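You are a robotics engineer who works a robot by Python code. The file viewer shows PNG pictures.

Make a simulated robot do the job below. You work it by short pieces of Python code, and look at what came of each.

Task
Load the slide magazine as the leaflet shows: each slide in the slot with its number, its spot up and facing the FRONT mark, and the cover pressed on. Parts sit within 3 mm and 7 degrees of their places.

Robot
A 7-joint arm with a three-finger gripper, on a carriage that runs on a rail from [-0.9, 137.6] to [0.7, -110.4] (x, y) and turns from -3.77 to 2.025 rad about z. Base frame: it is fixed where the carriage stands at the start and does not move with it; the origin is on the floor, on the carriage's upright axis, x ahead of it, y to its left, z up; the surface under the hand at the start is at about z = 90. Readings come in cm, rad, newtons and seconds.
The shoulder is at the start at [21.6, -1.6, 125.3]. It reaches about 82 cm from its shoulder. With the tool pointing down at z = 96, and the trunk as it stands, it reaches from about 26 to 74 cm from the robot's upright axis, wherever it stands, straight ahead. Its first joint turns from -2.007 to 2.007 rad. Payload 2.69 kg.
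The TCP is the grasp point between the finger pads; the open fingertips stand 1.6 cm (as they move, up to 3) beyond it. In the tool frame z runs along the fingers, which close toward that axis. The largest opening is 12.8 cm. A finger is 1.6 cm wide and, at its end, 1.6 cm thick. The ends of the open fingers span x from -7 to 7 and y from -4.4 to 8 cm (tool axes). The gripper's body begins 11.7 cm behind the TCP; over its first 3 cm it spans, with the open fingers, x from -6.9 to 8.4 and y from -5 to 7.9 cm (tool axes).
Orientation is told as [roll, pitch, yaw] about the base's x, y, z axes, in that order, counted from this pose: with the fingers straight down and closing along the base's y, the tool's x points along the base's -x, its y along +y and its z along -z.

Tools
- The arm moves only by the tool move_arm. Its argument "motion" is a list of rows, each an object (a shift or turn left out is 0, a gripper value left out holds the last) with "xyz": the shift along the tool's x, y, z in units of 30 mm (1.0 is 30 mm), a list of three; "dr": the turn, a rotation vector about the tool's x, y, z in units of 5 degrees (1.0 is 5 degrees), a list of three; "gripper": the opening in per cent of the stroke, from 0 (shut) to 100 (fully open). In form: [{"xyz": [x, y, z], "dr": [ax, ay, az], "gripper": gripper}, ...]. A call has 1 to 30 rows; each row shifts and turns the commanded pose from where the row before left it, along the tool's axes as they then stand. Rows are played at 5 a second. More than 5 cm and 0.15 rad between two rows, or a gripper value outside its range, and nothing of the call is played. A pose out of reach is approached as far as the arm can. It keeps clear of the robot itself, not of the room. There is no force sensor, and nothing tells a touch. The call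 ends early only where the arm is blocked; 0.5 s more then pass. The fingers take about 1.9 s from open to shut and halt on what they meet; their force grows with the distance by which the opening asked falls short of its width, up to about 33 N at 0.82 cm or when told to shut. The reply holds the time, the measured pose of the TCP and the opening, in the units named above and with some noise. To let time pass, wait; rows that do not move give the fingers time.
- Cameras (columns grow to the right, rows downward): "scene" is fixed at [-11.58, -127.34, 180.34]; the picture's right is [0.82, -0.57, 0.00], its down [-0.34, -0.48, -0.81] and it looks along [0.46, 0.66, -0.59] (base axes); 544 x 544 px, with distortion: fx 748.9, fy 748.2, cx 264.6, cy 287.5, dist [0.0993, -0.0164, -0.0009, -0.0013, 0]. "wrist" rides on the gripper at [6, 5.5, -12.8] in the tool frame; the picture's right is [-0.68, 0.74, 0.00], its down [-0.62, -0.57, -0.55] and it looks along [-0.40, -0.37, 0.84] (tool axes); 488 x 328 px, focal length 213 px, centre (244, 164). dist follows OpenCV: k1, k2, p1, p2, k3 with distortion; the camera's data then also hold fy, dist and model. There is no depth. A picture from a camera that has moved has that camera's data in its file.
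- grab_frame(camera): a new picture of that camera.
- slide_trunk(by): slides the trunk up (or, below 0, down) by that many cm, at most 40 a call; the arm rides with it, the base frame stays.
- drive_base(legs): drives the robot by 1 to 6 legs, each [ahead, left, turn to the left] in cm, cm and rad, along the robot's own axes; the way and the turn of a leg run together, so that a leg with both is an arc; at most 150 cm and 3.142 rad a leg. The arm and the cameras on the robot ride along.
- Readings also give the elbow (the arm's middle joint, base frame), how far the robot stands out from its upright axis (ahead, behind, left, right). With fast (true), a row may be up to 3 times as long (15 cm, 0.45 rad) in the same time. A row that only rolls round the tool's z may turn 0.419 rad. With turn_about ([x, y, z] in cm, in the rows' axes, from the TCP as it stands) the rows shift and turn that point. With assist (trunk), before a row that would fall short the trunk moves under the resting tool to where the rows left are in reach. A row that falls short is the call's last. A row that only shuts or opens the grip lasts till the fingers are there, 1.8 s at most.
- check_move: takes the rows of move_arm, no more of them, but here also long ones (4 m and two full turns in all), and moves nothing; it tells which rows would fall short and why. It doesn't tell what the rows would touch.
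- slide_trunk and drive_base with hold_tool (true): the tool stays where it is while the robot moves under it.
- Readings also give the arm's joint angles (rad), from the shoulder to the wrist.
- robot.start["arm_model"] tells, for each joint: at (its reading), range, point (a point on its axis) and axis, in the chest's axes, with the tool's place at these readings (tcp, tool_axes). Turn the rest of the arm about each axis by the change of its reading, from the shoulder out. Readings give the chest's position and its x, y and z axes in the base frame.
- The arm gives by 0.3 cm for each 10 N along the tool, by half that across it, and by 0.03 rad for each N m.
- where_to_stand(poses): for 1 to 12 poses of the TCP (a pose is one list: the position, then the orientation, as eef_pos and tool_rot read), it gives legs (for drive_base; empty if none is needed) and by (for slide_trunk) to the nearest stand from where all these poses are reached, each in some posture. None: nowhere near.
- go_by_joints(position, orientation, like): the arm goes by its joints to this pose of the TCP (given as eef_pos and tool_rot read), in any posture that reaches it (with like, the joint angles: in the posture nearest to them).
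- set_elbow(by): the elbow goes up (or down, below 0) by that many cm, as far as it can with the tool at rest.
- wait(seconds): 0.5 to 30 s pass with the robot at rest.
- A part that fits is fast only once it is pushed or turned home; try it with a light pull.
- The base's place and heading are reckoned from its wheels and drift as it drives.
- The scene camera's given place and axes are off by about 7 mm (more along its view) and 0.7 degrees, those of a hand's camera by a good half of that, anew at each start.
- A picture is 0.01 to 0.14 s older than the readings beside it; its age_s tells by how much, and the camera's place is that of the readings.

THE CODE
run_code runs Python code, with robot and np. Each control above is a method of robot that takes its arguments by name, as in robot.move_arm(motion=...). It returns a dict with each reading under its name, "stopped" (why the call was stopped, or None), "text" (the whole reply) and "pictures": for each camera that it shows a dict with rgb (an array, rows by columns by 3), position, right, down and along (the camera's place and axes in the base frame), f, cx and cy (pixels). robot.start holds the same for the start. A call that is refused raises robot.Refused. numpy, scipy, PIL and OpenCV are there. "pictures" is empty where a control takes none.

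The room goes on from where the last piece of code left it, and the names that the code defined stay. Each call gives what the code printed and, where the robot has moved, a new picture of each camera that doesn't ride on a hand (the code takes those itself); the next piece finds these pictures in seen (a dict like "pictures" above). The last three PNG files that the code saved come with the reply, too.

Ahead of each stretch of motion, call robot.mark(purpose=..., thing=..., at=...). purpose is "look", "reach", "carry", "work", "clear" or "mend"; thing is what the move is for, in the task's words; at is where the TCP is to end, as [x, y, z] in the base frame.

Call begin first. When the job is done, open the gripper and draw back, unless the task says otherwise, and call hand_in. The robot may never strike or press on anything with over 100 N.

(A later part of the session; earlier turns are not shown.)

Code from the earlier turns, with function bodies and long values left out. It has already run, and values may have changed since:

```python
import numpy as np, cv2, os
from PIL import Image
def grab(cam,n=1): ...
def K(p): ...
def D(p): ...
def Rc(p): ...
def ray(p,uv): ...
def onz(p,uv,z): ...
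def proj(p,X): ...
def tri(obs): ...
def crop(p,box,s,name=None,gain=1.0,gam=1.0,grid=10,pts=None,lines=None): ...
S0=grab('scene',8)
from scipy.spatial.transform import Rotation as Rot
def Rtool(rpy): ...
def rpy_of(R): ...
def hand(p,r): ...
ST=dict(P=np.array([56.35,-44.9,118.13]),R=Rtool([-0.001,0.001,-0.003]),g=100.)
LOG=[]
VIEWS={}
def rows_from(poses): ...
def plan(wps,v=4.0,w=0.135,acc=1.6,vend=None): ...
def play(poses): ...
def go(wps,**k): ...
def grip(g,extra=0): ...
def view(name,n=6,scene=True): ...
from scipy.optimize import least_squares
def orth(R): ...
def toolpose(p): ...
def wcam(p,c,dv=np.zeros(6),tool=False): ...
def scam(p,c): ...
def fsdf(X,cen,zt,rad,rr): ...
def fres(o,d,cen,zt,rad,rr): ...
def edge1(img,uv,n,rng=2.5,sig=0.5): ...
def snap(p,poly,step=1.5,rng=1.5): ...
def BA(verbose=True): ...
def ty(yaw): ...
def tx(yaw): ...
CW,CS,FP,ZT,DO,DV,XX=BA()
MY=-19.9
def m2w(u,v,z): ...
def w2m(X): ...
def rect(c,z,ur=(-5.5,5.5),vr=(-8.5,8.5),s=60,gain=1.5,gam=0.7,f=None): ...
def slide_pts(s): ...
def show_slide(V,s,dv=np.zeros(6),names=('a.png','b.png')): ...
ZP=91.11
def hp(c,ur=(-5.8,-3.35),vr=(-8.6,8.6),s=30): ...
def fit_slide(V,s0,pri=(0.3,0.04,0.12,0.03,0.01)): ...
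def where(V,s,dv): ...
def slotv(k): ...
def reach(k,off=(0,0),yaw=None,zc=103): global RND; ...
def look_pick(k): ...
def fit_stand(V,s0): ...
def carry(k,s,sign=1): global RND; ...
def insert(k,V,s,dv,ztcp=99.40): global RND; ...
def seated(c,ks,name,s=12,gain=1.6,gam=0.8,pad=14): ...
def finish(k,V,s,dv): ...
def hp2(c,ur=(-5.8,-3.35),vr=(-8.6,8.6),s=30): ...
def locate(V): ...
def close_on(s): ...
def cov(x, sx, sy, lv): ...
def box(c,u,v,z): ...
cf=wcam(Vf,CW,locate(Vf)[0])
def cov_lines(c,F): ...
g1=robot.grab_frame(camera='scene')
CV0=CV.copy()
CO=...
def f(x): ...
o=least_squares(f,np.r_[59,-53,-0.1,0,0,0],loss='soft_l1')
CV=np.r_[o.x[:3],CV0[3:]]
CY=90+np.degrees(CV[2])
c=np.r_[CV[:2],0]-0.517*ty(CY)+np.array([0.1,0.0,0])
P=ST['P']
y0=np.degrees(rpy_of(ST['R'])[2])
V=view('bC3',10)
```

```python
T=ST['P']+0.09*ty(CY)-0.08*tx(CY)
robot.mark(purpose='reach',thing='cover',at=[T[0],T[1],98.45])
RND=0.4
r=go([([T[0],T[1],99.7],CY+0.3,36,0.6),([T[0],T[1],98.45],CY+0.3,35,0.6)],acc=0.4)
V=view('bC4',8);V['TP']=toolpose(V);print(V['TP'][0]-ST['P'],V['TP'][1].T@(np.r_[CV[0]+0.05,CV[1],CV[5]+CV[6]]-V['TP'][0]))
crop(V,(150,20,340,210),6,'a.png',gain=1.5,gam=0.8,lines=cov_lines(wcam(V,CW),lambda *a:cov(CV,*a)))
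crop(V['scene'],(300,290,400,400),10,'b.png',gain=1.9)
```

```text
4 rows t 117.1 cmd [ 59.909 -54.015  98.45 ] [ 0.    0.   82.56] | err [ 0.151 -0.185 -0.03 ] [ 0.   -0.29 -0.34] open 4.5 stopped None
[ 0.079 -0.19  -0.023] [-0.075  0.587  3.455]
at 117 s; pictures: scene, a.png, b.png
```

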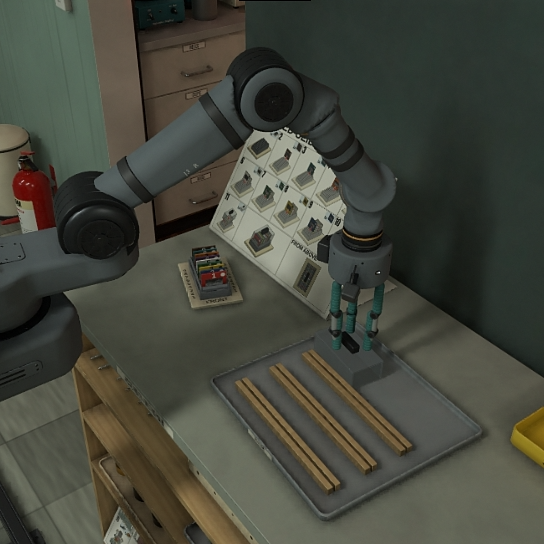

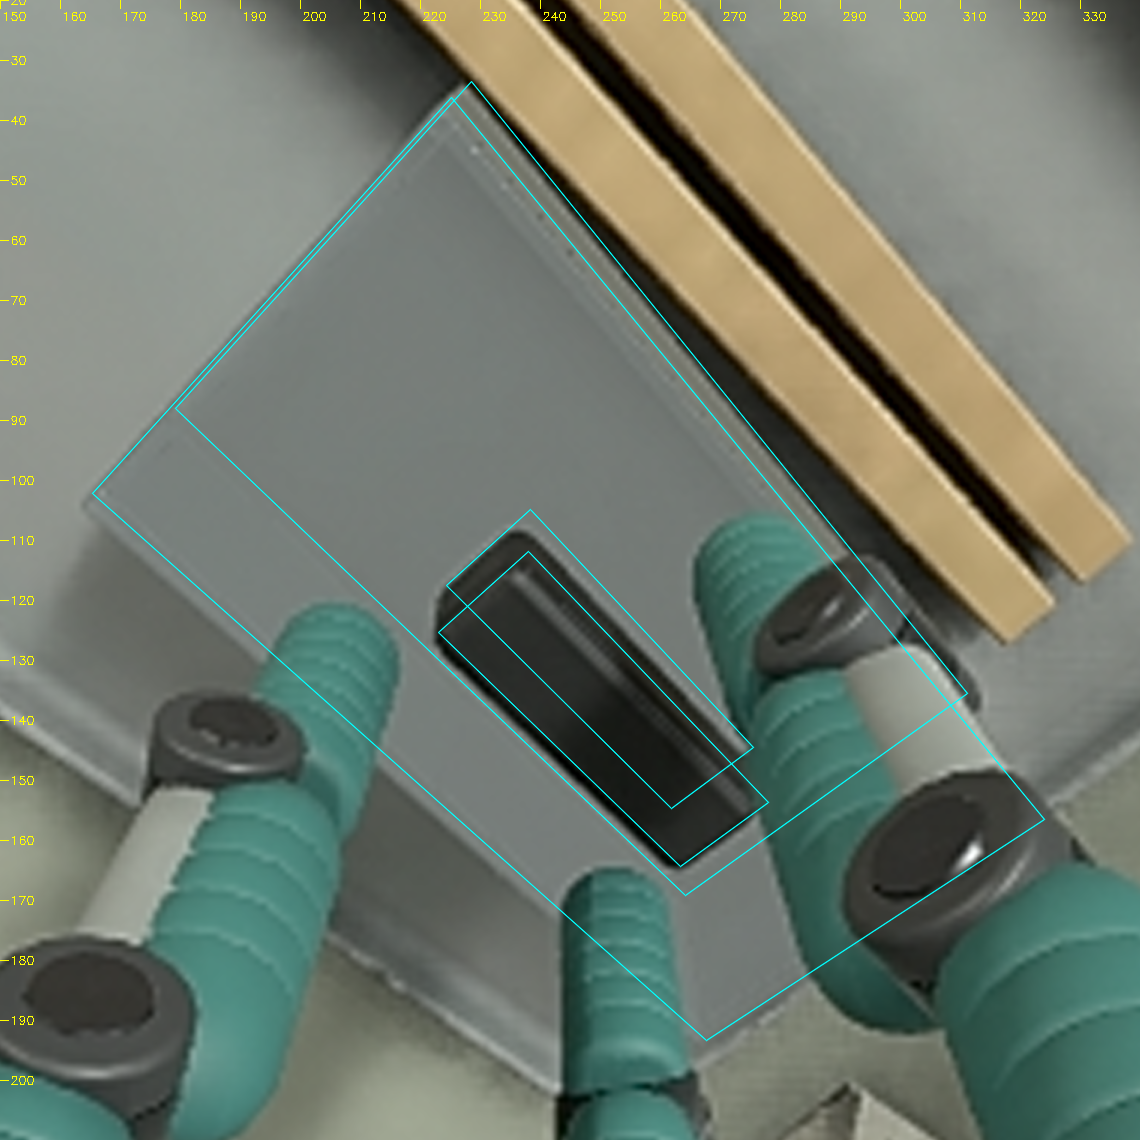

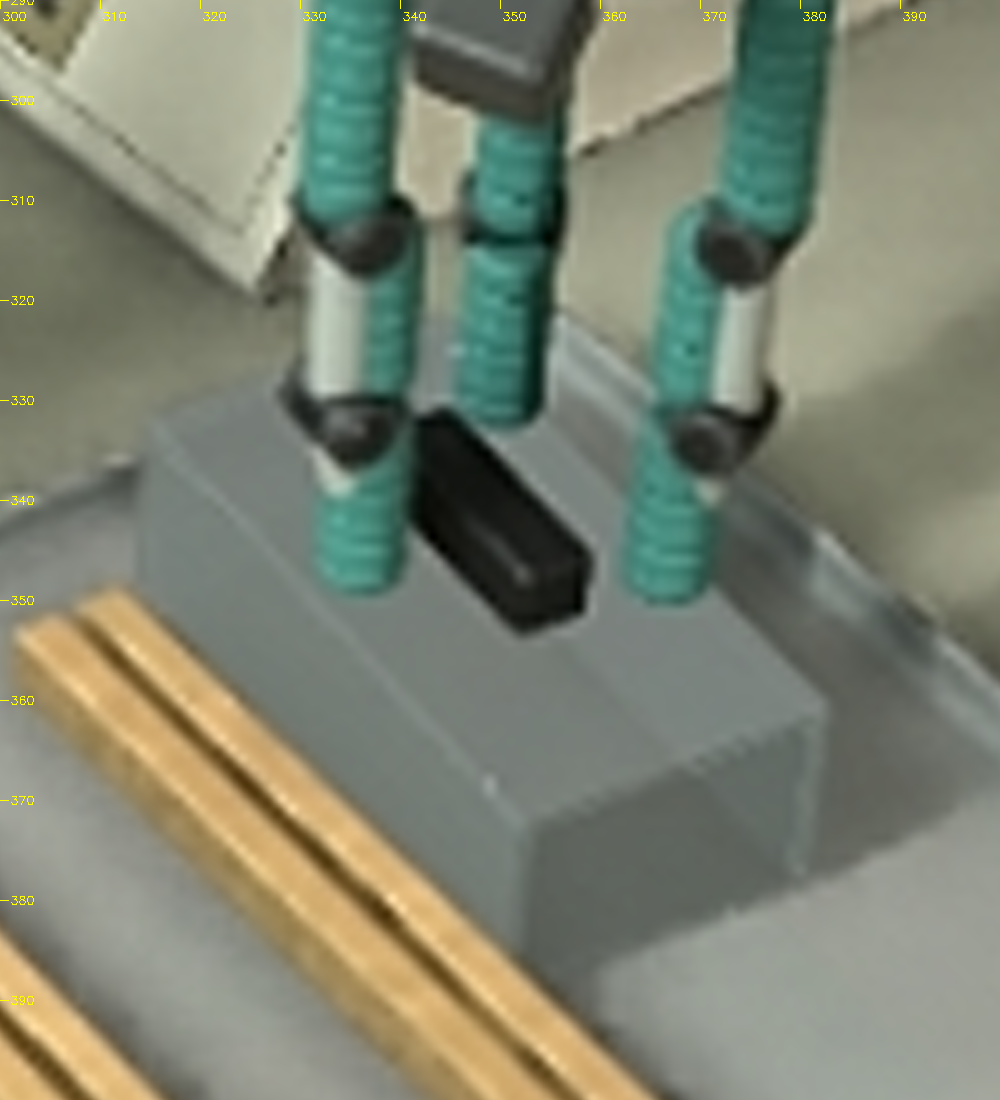

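```python
T=ST['P']+np.array([0,0,-0.17])
r=play([(ST['P']+np.array([0,0,-0.09]),ST['R'].copy(),29),(T,ST['R'].copy(),23),(T,ST['R'].copy(),0)])
V=view('cC',8);V['TP']=toolpose(V);print(V['TP'][0]-ST['P'],V['TP'][1].T@(np.r_[CV[0]+0.05,CV[1],CV[5]+CV[6]]-V['TP'][0]))
crop(V,(150,20,340,210),6,'a.png',gain=1.5,gam=0.8,lines=cov_lines(wcam(V,CW),lambda *a:cov(CV,*a)))
crop(V['scene'],(300,290,400,400),10,'b.png',gain=1.9)
```

```text
3 rows t 118.7 cmd [ 59.909 -54.015  98.28 ] [ 0.    0.   82.56] | err [-0.039 -0.195  0.03 ] [ 0.   -0.17 -0.28] open 2.64 stopped None
[ 0.01  -0.219  0.025] [-0.119  0.523  3.334]
at 119 s; pictures: scene, a.png, b.png
```

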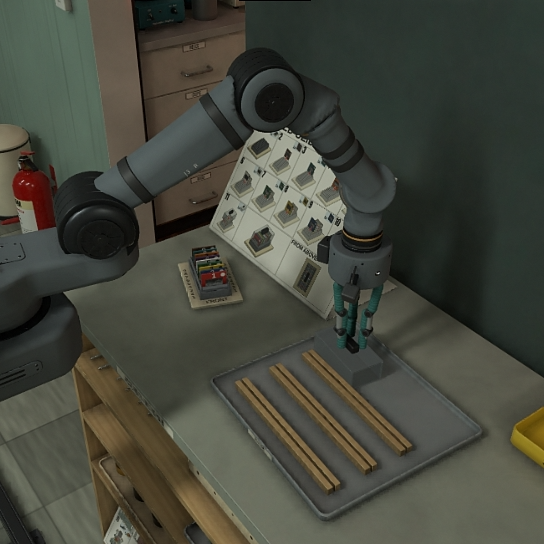

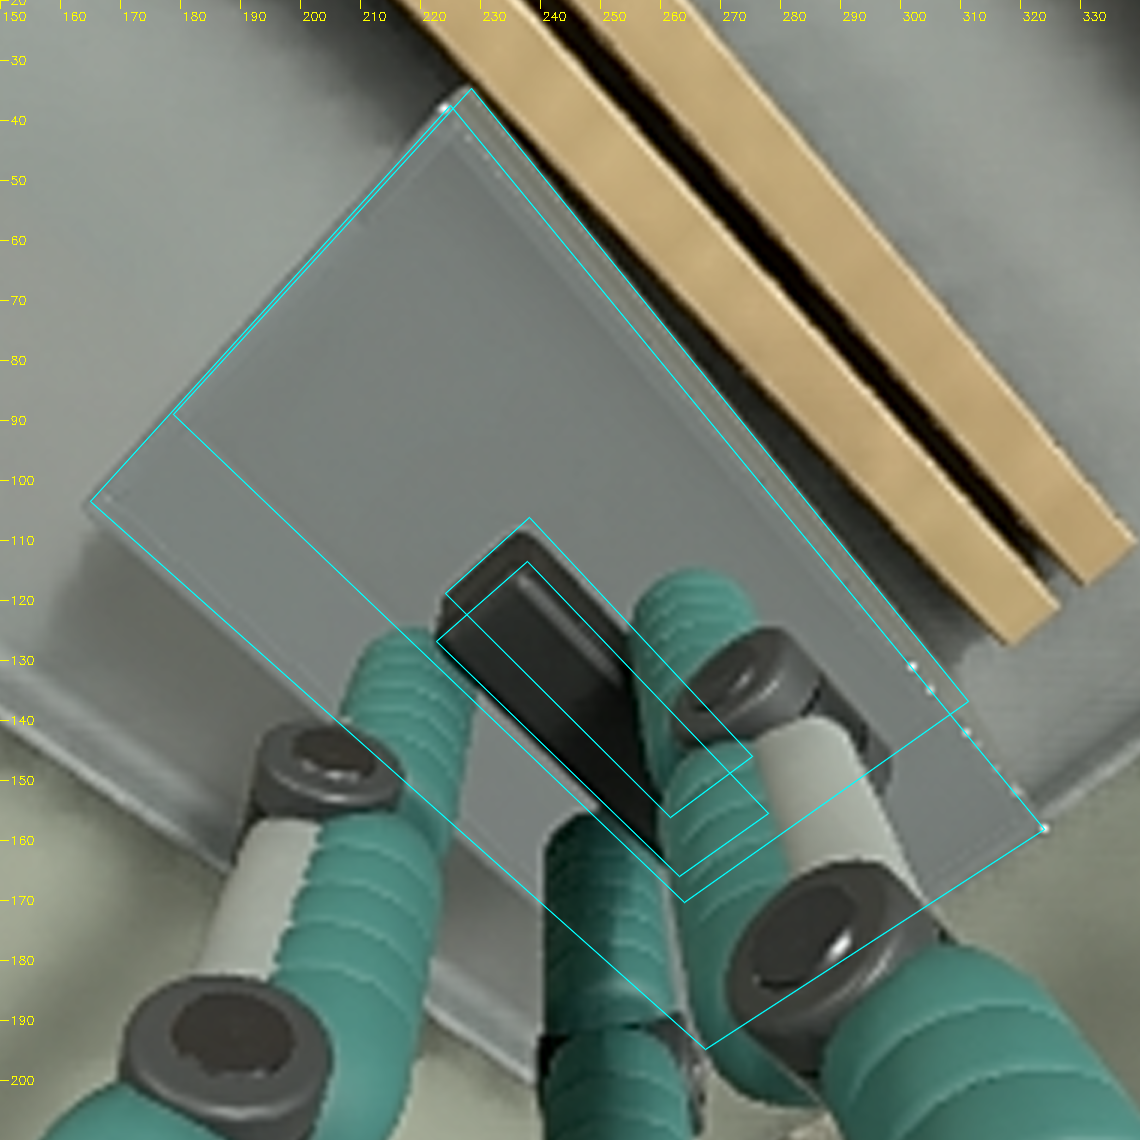

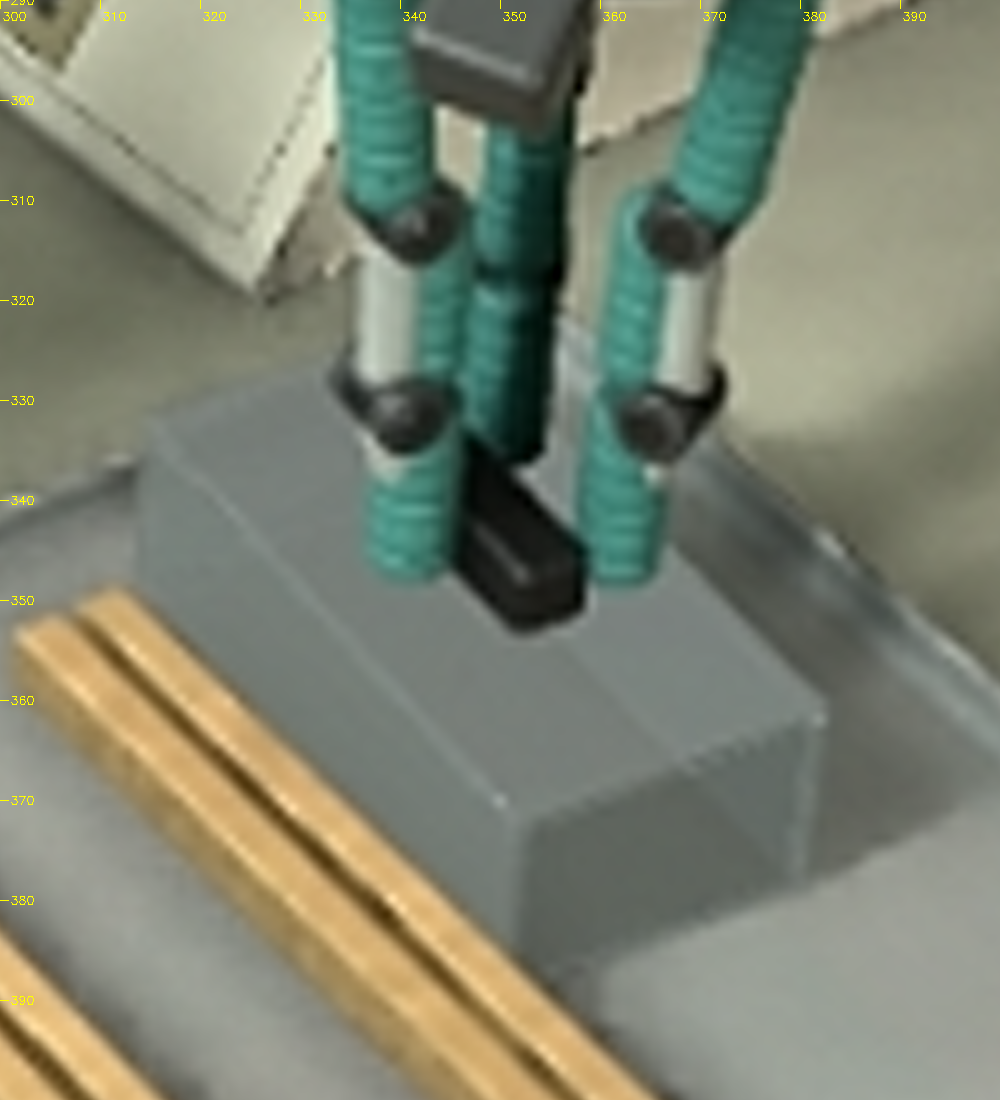

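```python
YC=MY+90
h=m2w(np.array(0.03),np.array(0.0),np.array(0.))-0.53*ty(YC)+0.1*tx(YC)-np.array([0.07,-0.05,0])
robot.mark(purpose='carry',thing='cover',at=[h[0],h[1],100.4])
P=ST['P'];y0=np.degrees(rpy_of(ST['R'])[2]);RND=2.0
pl=plan([([P[0]+0.1,P[1],101],y0,0,1.2),([P[0],P[1],107],y0,0),([h[0],h[1],107.5],YC+0.2,0),([h[0],h[1],104.7],YC+0.2,0,1.0)],v=3.4,acc=1.0)
ch=robot.check_move(motion=rows_from(pl))['text'];assert 'every row' in ch,ch
r=play(pl);print(r['joint angles'])
V=view('dC',12);V['TP']=toolpose(V);print(V['TP'][0]-ST['P'])
def held(q):
    R=Rot.from_rotvec(q[3:6]).as_matrix();W,L,H,w,l,hh=CV[3],CV[4],CV[6],1.6,CV[8],CV[9]
    def F(sx,sy,lv):
        a,b=(L,W) if lv<2 else (l,w)
        return q[:3]+R@np.array([sx*a/2,sy*b/2,[H,0,0,-hh][lv]])
    return F
qc=np.array([-0.1,0.53,3.33,0,0,0])
crop(V,(150,0,360,210),5.5,'a.png',gain=1.5,gam=0.8,lines=cov_lines(wcam(V,CW,tool=True),held(qc)))
crop(V,(150,0,360,210),5.5,'c.png',gain=1.5,gam=0.8)
crop(V['scene'],(170,205,255,315),11,'b.png',gain=1.9)
```

```text
18 rows t 122.7 cmd [ 53.179 -18.743 104.7  ] [ 0.   0.  70.3] | err [0.151 0.033 0.15 ] [ 0.11 -0.4  -0.06] open 2.64 stopped None
[-0.384, -0.009, 0.572, 1.939, -0.178, 0.726, -1.033]
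[0.146 0.027 0.147]
at 123 s; pictures: scene, a.png, c.png, b.png
```

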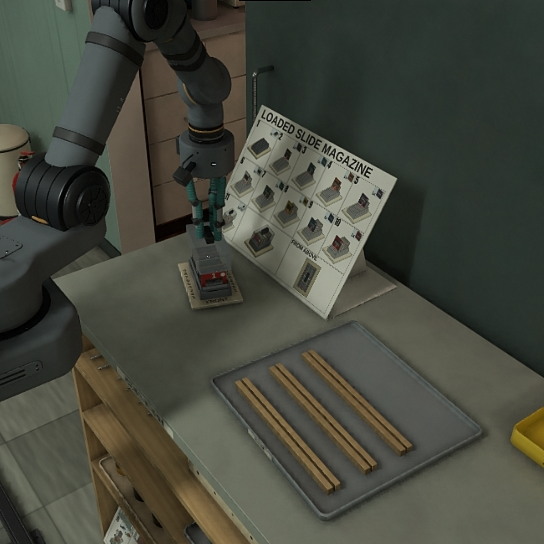

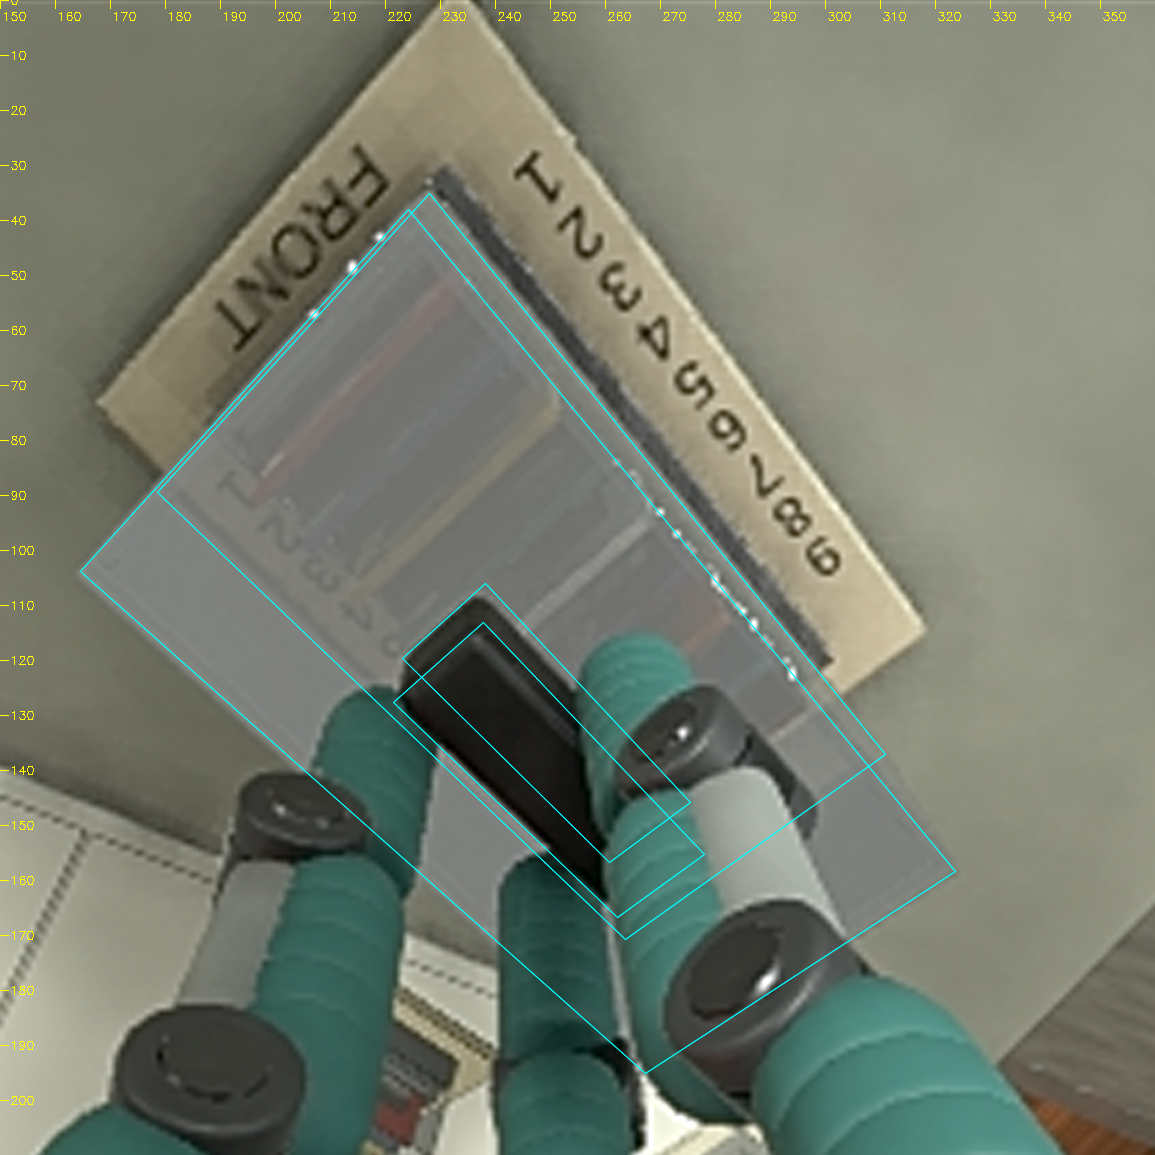

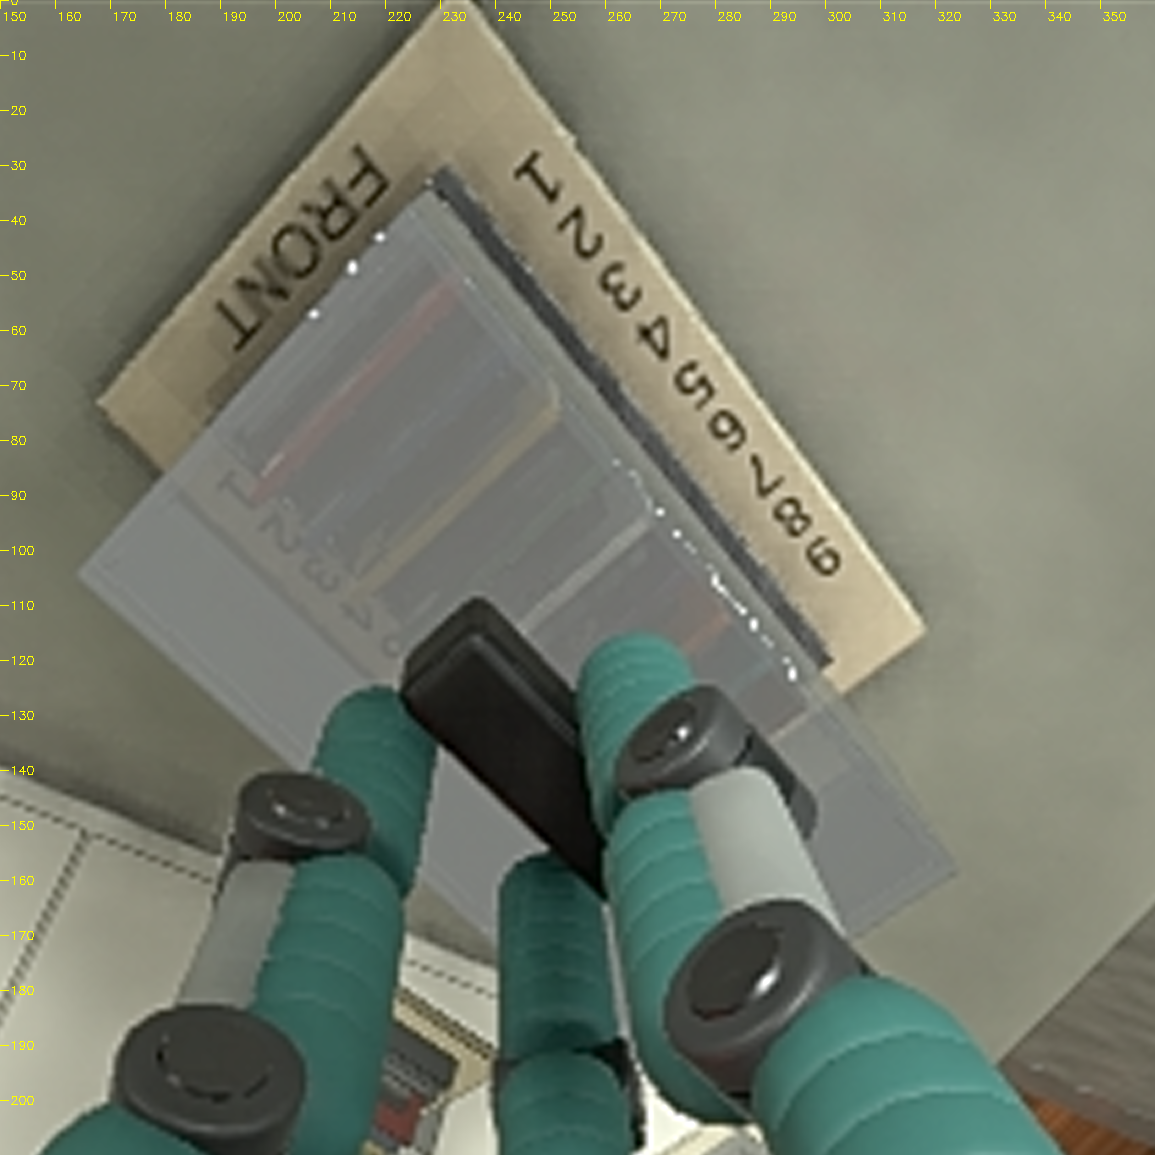

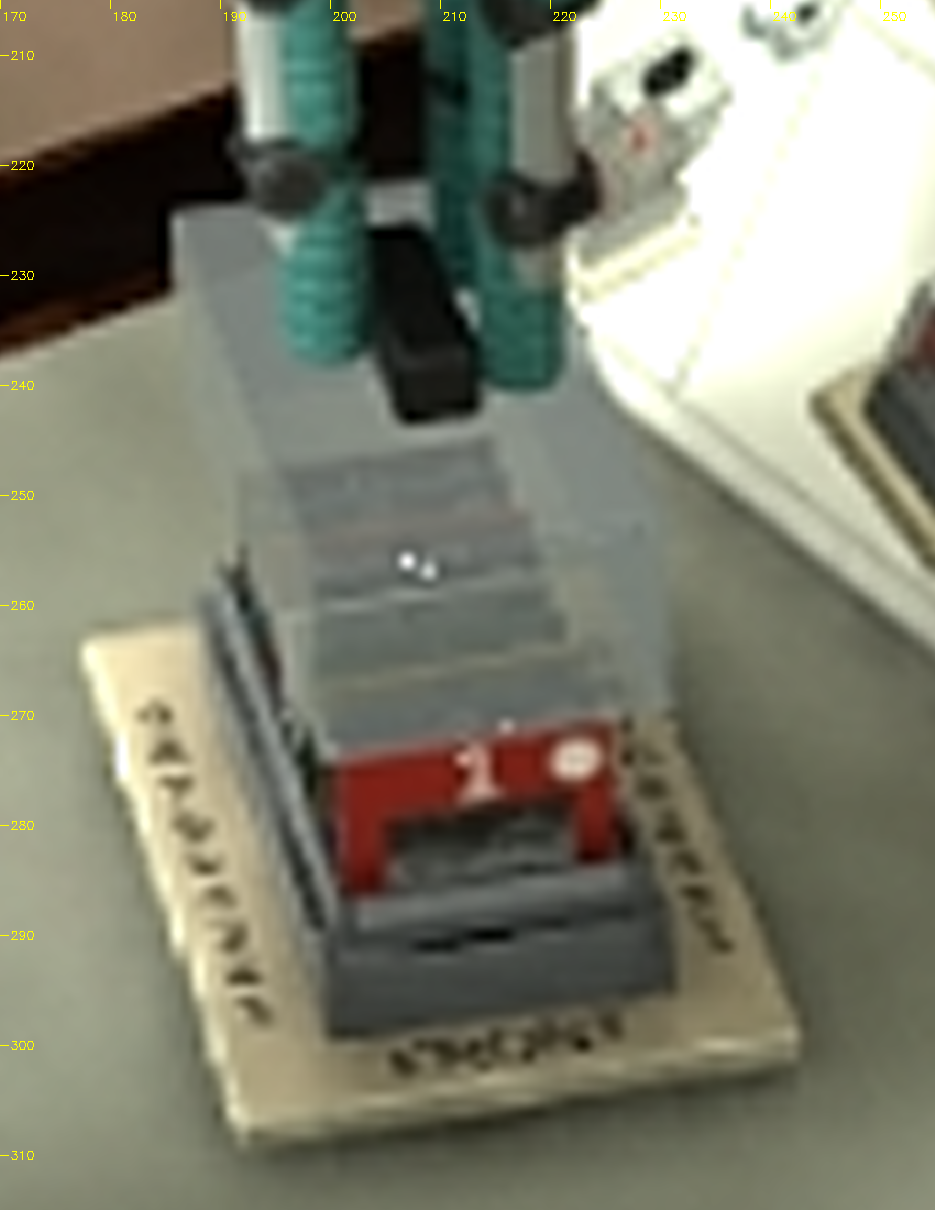

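```python
dv,q=locate(V);print(dv,q)
def fit_cover(V,q0):
    c=wcam(V,CW,tool=True);q=q0.copy();img=np.sqrt(V['rgb'])
    E=[((1,1,1),(1,-1,1),(0.55,0.97)),((1,-1,1),(-1,-1,1),(0.02,0.36)),((-1,1,1),(-1,-1,1),(0.02,0.28)),((-1,1,1),(1,1,1),(0.01,0.1)),((1,1,0),(-1,1,0),(0.04,0.9))]
    for it in range(4):
        F=held(q);M=[]
        for a,b,(t0,t1) in E:
            ua,ub=proj(c,[F(*a),F(*b)]);d=(ub-ua)/np.linalg.norm(ub-ua);n=np.array([-d[1],d[0]])
            for t in np.linspace(t0,t1,12):
                M.append((a,b,edge1(img,proj(c,F(*a)+t*(F(*b)-F(*a)))[0],n,1.3)[0]))
        def f(q):
            F=held(q);o=[]
            for a,b,p in M:
                ua,ub=proj(c,[F(*a),F(*b)]);d=(ub-ua)/np.linalg.norm(ub-ua);o.append((p-ua)@np.array([-d[1],d[0]])/0.6)
            return np.r_[o,(q-q0)/np.array([.2,.05,.05,.01,.01,.01])]
        s_=least_squares(f,q,loss='soft_l1');q=s_.x
    print('edge residuals px',np.round(0.6*s_.fun[:-6].reshape(-1,12).mean(1),2))
    return q
qc=fit_cover(V,np.array([-0.1,0.53,3.33,0,0,0]));print(qc)
def cwhere(V,qc,dv):
    P,R=V['TP'];P=P+dv[:3];R=Rot.from_rotvec(dv[3:]).as_matrix()@R;F=held(qc)
    X=w2m(np.array([P+R@F(sx,sy,0) for sx,sy in [(1,1),(1,-1),(-1,-1),(-1,1)]]))
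    d=X[3]+X[2]-X[0]-X[1]
    return X,X.mean(0),np.degrees(np.arctan2(-d[0],d[1]))
print(*cwhere(V,qc,dv),sep='\n')
cC=wcam(V,CW,dv)
def edge_uv(c,z,a,b,n=14,rng=1.5):
    out=[]
    for t in np.linspace(0,1,n):
        m=np.array(a)*(1-t)+np.array(b)*t;m2=m+0.01*(np.array(b)-np.array(a))
        u,u2=proj(c,[m2w(m[0],m[1],np.array(z)),m2w(m2[0],m2[1],np.array(z))]);d=(u2-u)/np.linalg.norm(u2-u)
        out.append(w2m(onz(c,edge1(np.sqrt(c['rgb']),u,np.array([-d[1],d[0]]),rng)[0],z)[0])[:2])
    return np.median(out,0).round(3),np.std(np.array(out)-np.linspace(a,b,n),0).round(3)
print('left foot dC',edge_uv(cC,ZP,(-3.12,-5.8),(-3.12,-1)),edge_uv(cC,ZP,(-3.12,1),(-3.12,5.8)))
for k in ['f9','f8','f6','f4','f1']:
    c=wcam(VIEWS[k],CW,locate(VIEWS[k])[0]);print(k,'left foot',edge_uv(c,ZP,(-3.12,-4),(-3.12,3)))
Image.fromarray(np.hstack([rect(c,ZP,(-5.5,5.5),(-8.5,8.5),62) for c in (cC,cf)])).save('a.png')
```

```text
[-0.013 -0.162  0.062  0.     0.    -0.001] 0.867193120295894
edge residuals px [ 0.01  0.07 -0.01  0.11 -0.03]
[-0.077  0.619  3.098  0.001  0.014 -0.002]
[[-3.096 -6.208 97.711]
 [ 3.203 -6.183 97.714]
 [ 3.155  6.028 97.631]
 [-3.143  6.003 97.628]]
[ 0.03  -0.09  97.671]
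0.2245508946693219
left foot dC (array([-3.104, -3.404]), array([0.034, 0.004])) (array([-3.086,  3.4  ]), array([0.029, 0.001]))
f9 left foot (array([-3.024, -0.512]), array([0.105, 0.011]))
f8 left foot (array([-3.176, -0.501]), array([0.103, 0.008]))
f6 left foot (array([-3.016, -0.501]), array([0.097, 0.004]))
f4 left foot (array([-2.994, -0.495]), array([0.07 , 0.005]))
f1 left foot (array([-3.003, -0.487]), array([0.078, 0.009]))
at 123 s; pictures: a.png
```

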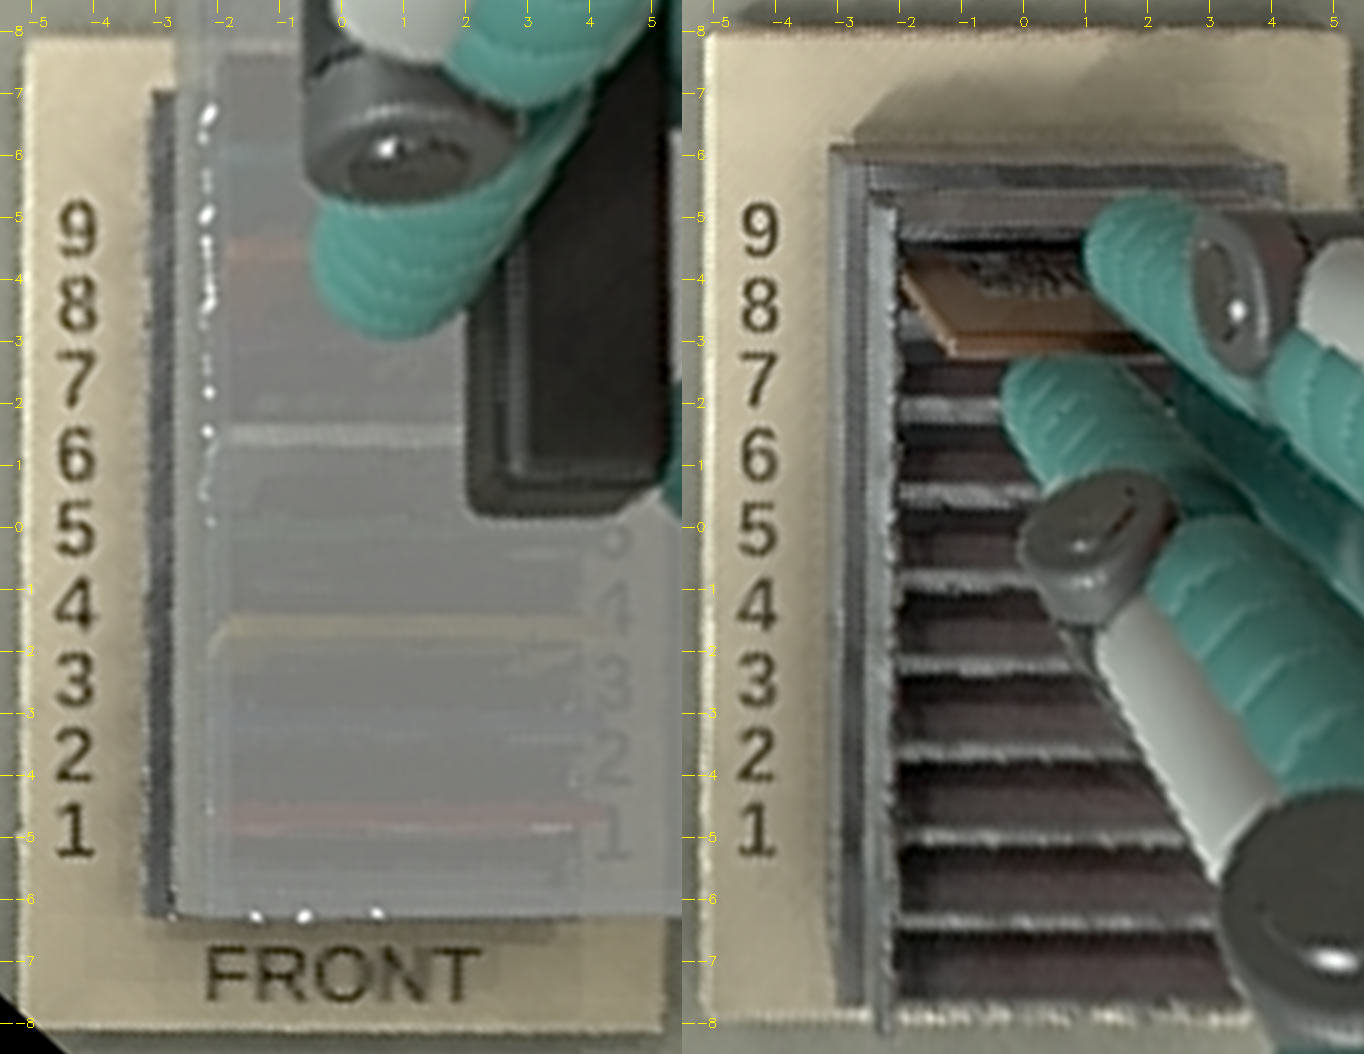

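```python
T=ST['P']-0.02*ty(MY);yc=YC+0.05
RND=0.4
r=go([([T[0],T[1],103.8],yc,0,0.7),([T[0],T[1],101.85],yc,0,0.7)],acc=0.5)
V=view('eC',12);V['TP']=toolpose(V);print(V['TP'][0]-ST['P'])
dv,q=locate(V);print(dv,q)
qc=fit_cover(V,np.array([-0.1,0.53,3.33,0,0,0]));print(qc)
print(*cwhere(V,qc,dv),sep='\n')
cC=wcam(V,CW,dv);print('cam',w2m(cC['position']))
Image.fromarray(np.hstack([rect(cC,z,(-5.5,5.5),(-8.5,8.5),62) for z in (ZP,94.6)])).save('a.png')
crop(V['scene'],(170,225,255,315),12,'b.png',gain=1.9)
crop(V,(190,5,280,95),12,'c.png',gain=1.5,gam=0.8,grid=5)
```

```text
5 rows t 124.1 cmd [ 53.172 -18.762 101.85 ] [ 0.    0.   70.15] | err [ 0.338 -0.168  0.18 ] [ 0.11  0.06 -0.31] open 2.64 stopped None
[ 0.299 -0.101  0.082]
[-0.138 -0.133  0.054  0.     0.    -0.001] 0.8678606454976167
edge residuals px [ 0.01  0.05 -0.02  0.15 -0.02]
[-0.068  0.608  3.127  0.002  0.008 -0.006]
[[-3.051 -6.344 94.78 ]
 [ 3.247 -6.342 94.779]
 [ 3.243  5.869 94.659]
 [-3.055  5.867 94.659]]
[ 0.096 -0.238 94.719]
0.020690763087460602
cam [ -4.35   -5.976 114.405]
at 124 s; pictures: scene, a.png, b.png, c.png
```

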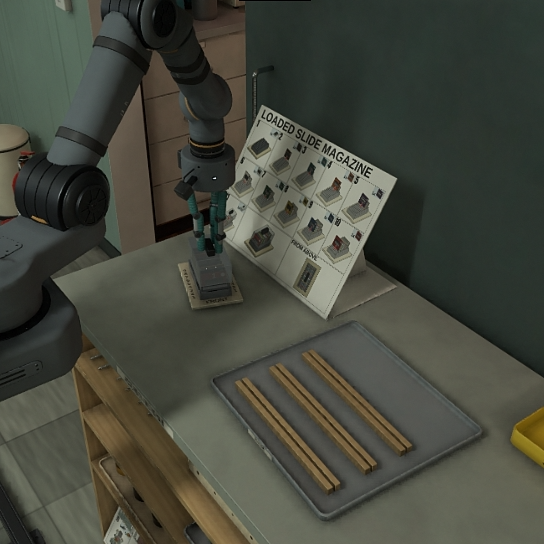

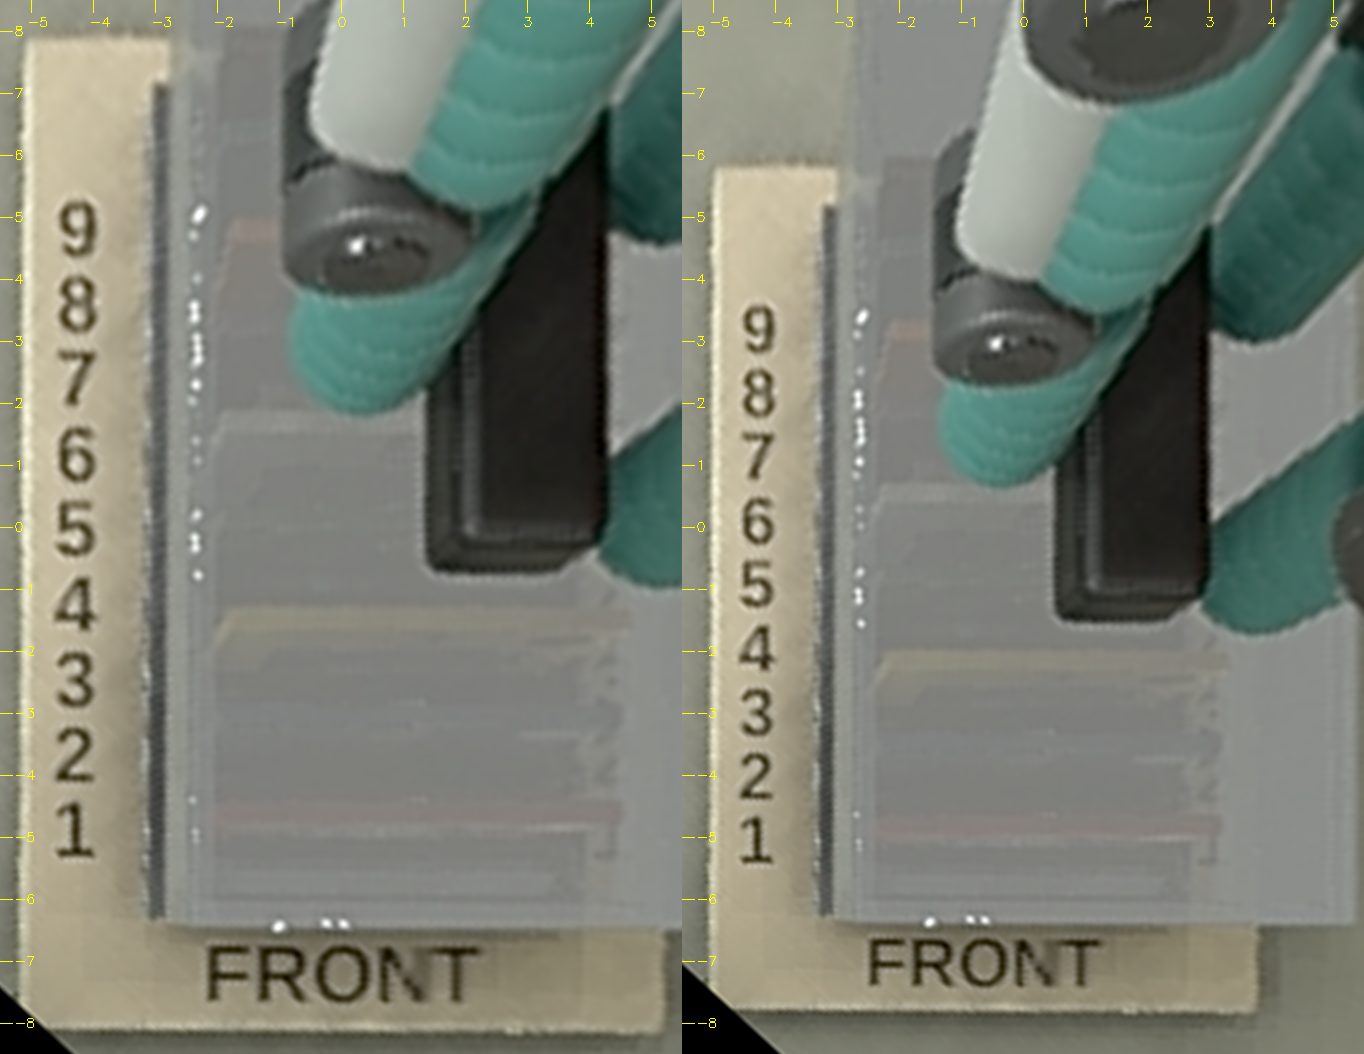

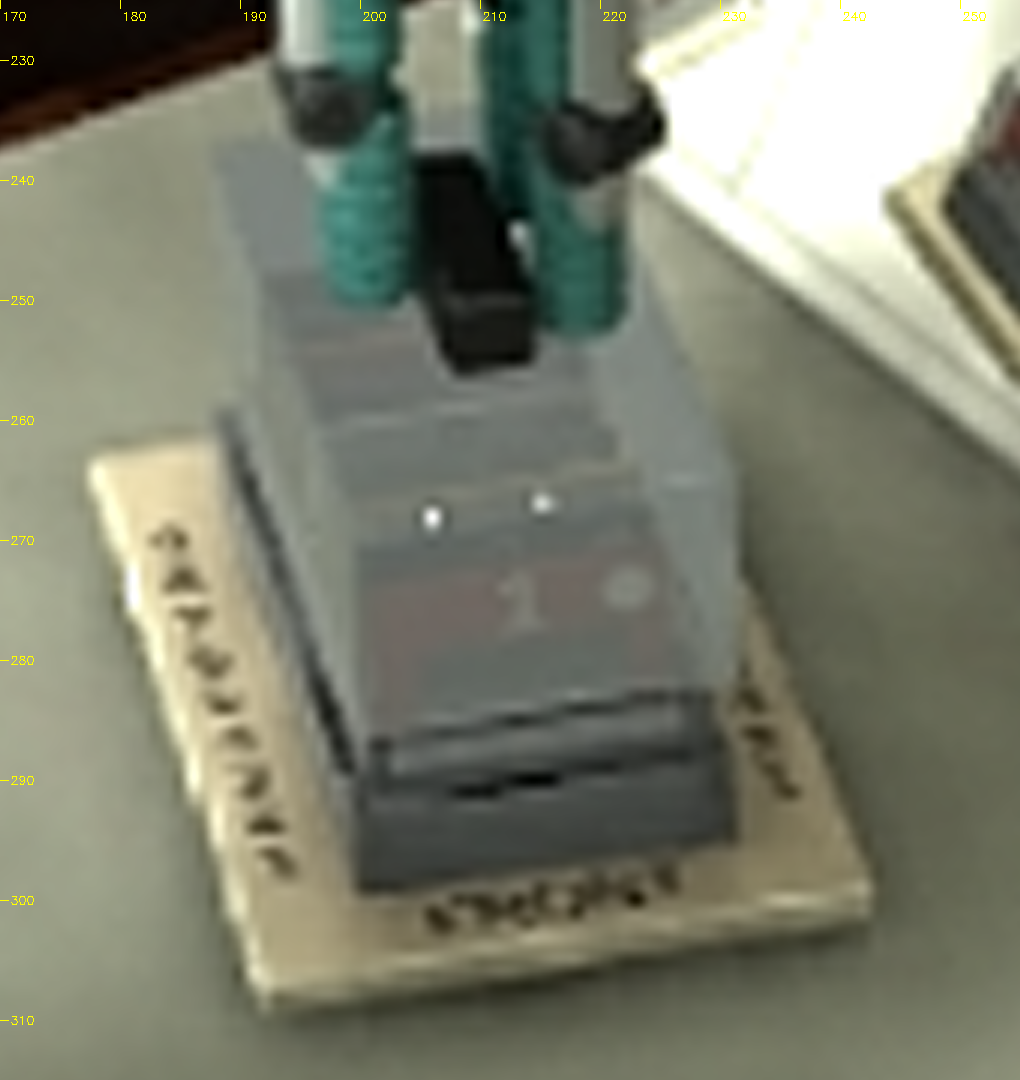

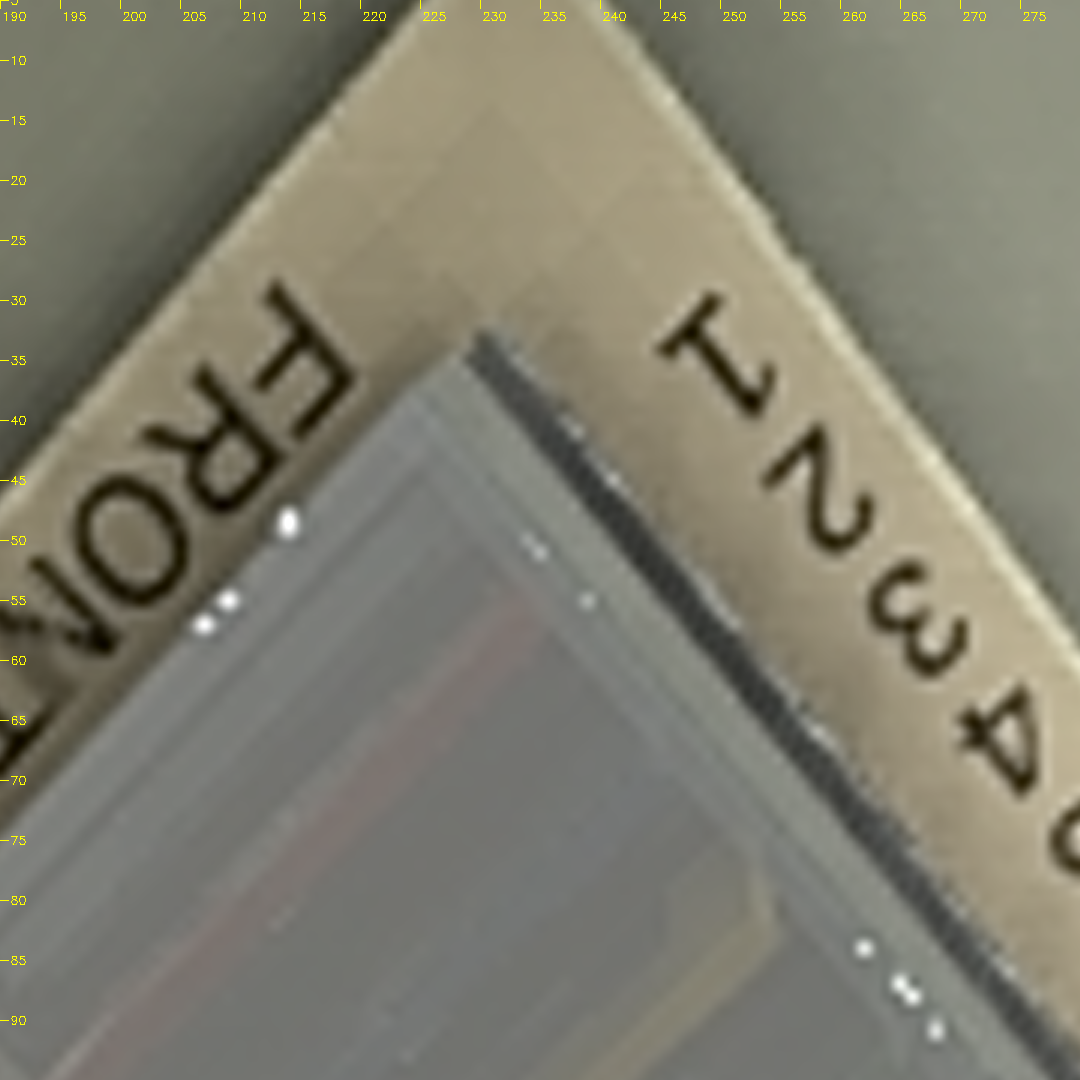

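```python
T=ST['P']+0.13*ty(MY)+0.06*tx(MY)
RND=0.3
r=go([([T[0],T[1],101.45],yc,0,0.4),([T[0],T[1],100.2],yc,0,0.45)],acc=0.4)
def cover_check(name):
    V=view(name,12);V['TP']=toolpose(V);dv,q=locate(V)
    print('TP-cmd',V['TP'][0]-ST['P'],'dv',dv,round(q,2),'true z',round(V['TP'][0][2]+dv[2],2))
    qc=fit_cover(V,np.array([-0.1,0.53,3.33,0,0,0]));print('in hand',qc)
    print(*cwhere(V,qc,dv),sep='\n')
    crop(V['scene'],(170,225,255,315),12,'b.png',gain=1.9)
    crop(V,(140,0,360,210),5.5,'a.png',gain=1.5,gam=0.8)
    return V,dv,qc
V,dv,qc=cover_check('fC')
```

```text
5 rows t 125.3 cmd [ 53.16  -18.619 100.2  ] [ 0.    0.   70.15] | err [ 0.14  -0.171  0.35 ] [ 0.17 -0.06 -0.36] open 2.64 stopped None
TP-cmd [ 0.103 -0.181  0.319] dv [-0.046 -0.109  0.037  0.     0.     0.   ] 0.86 true z 100.56
edge residuals px [ 0.05  0.01 -0.04  0.06 -0.12]
in hand [-0.055  0.572  3.166 -0.016  0.    -0.015]
[[-3.178 -6.283 93.298]
 [ 3.119 -6.225 93.182]
 [ 3.006  5.986 93.205]
 [-3.291  5.927 93.321]]
[-0.086 -0.149 93.251]
0.5329857921453911
at 125 s; pictures: scene, b.png, a.png
```

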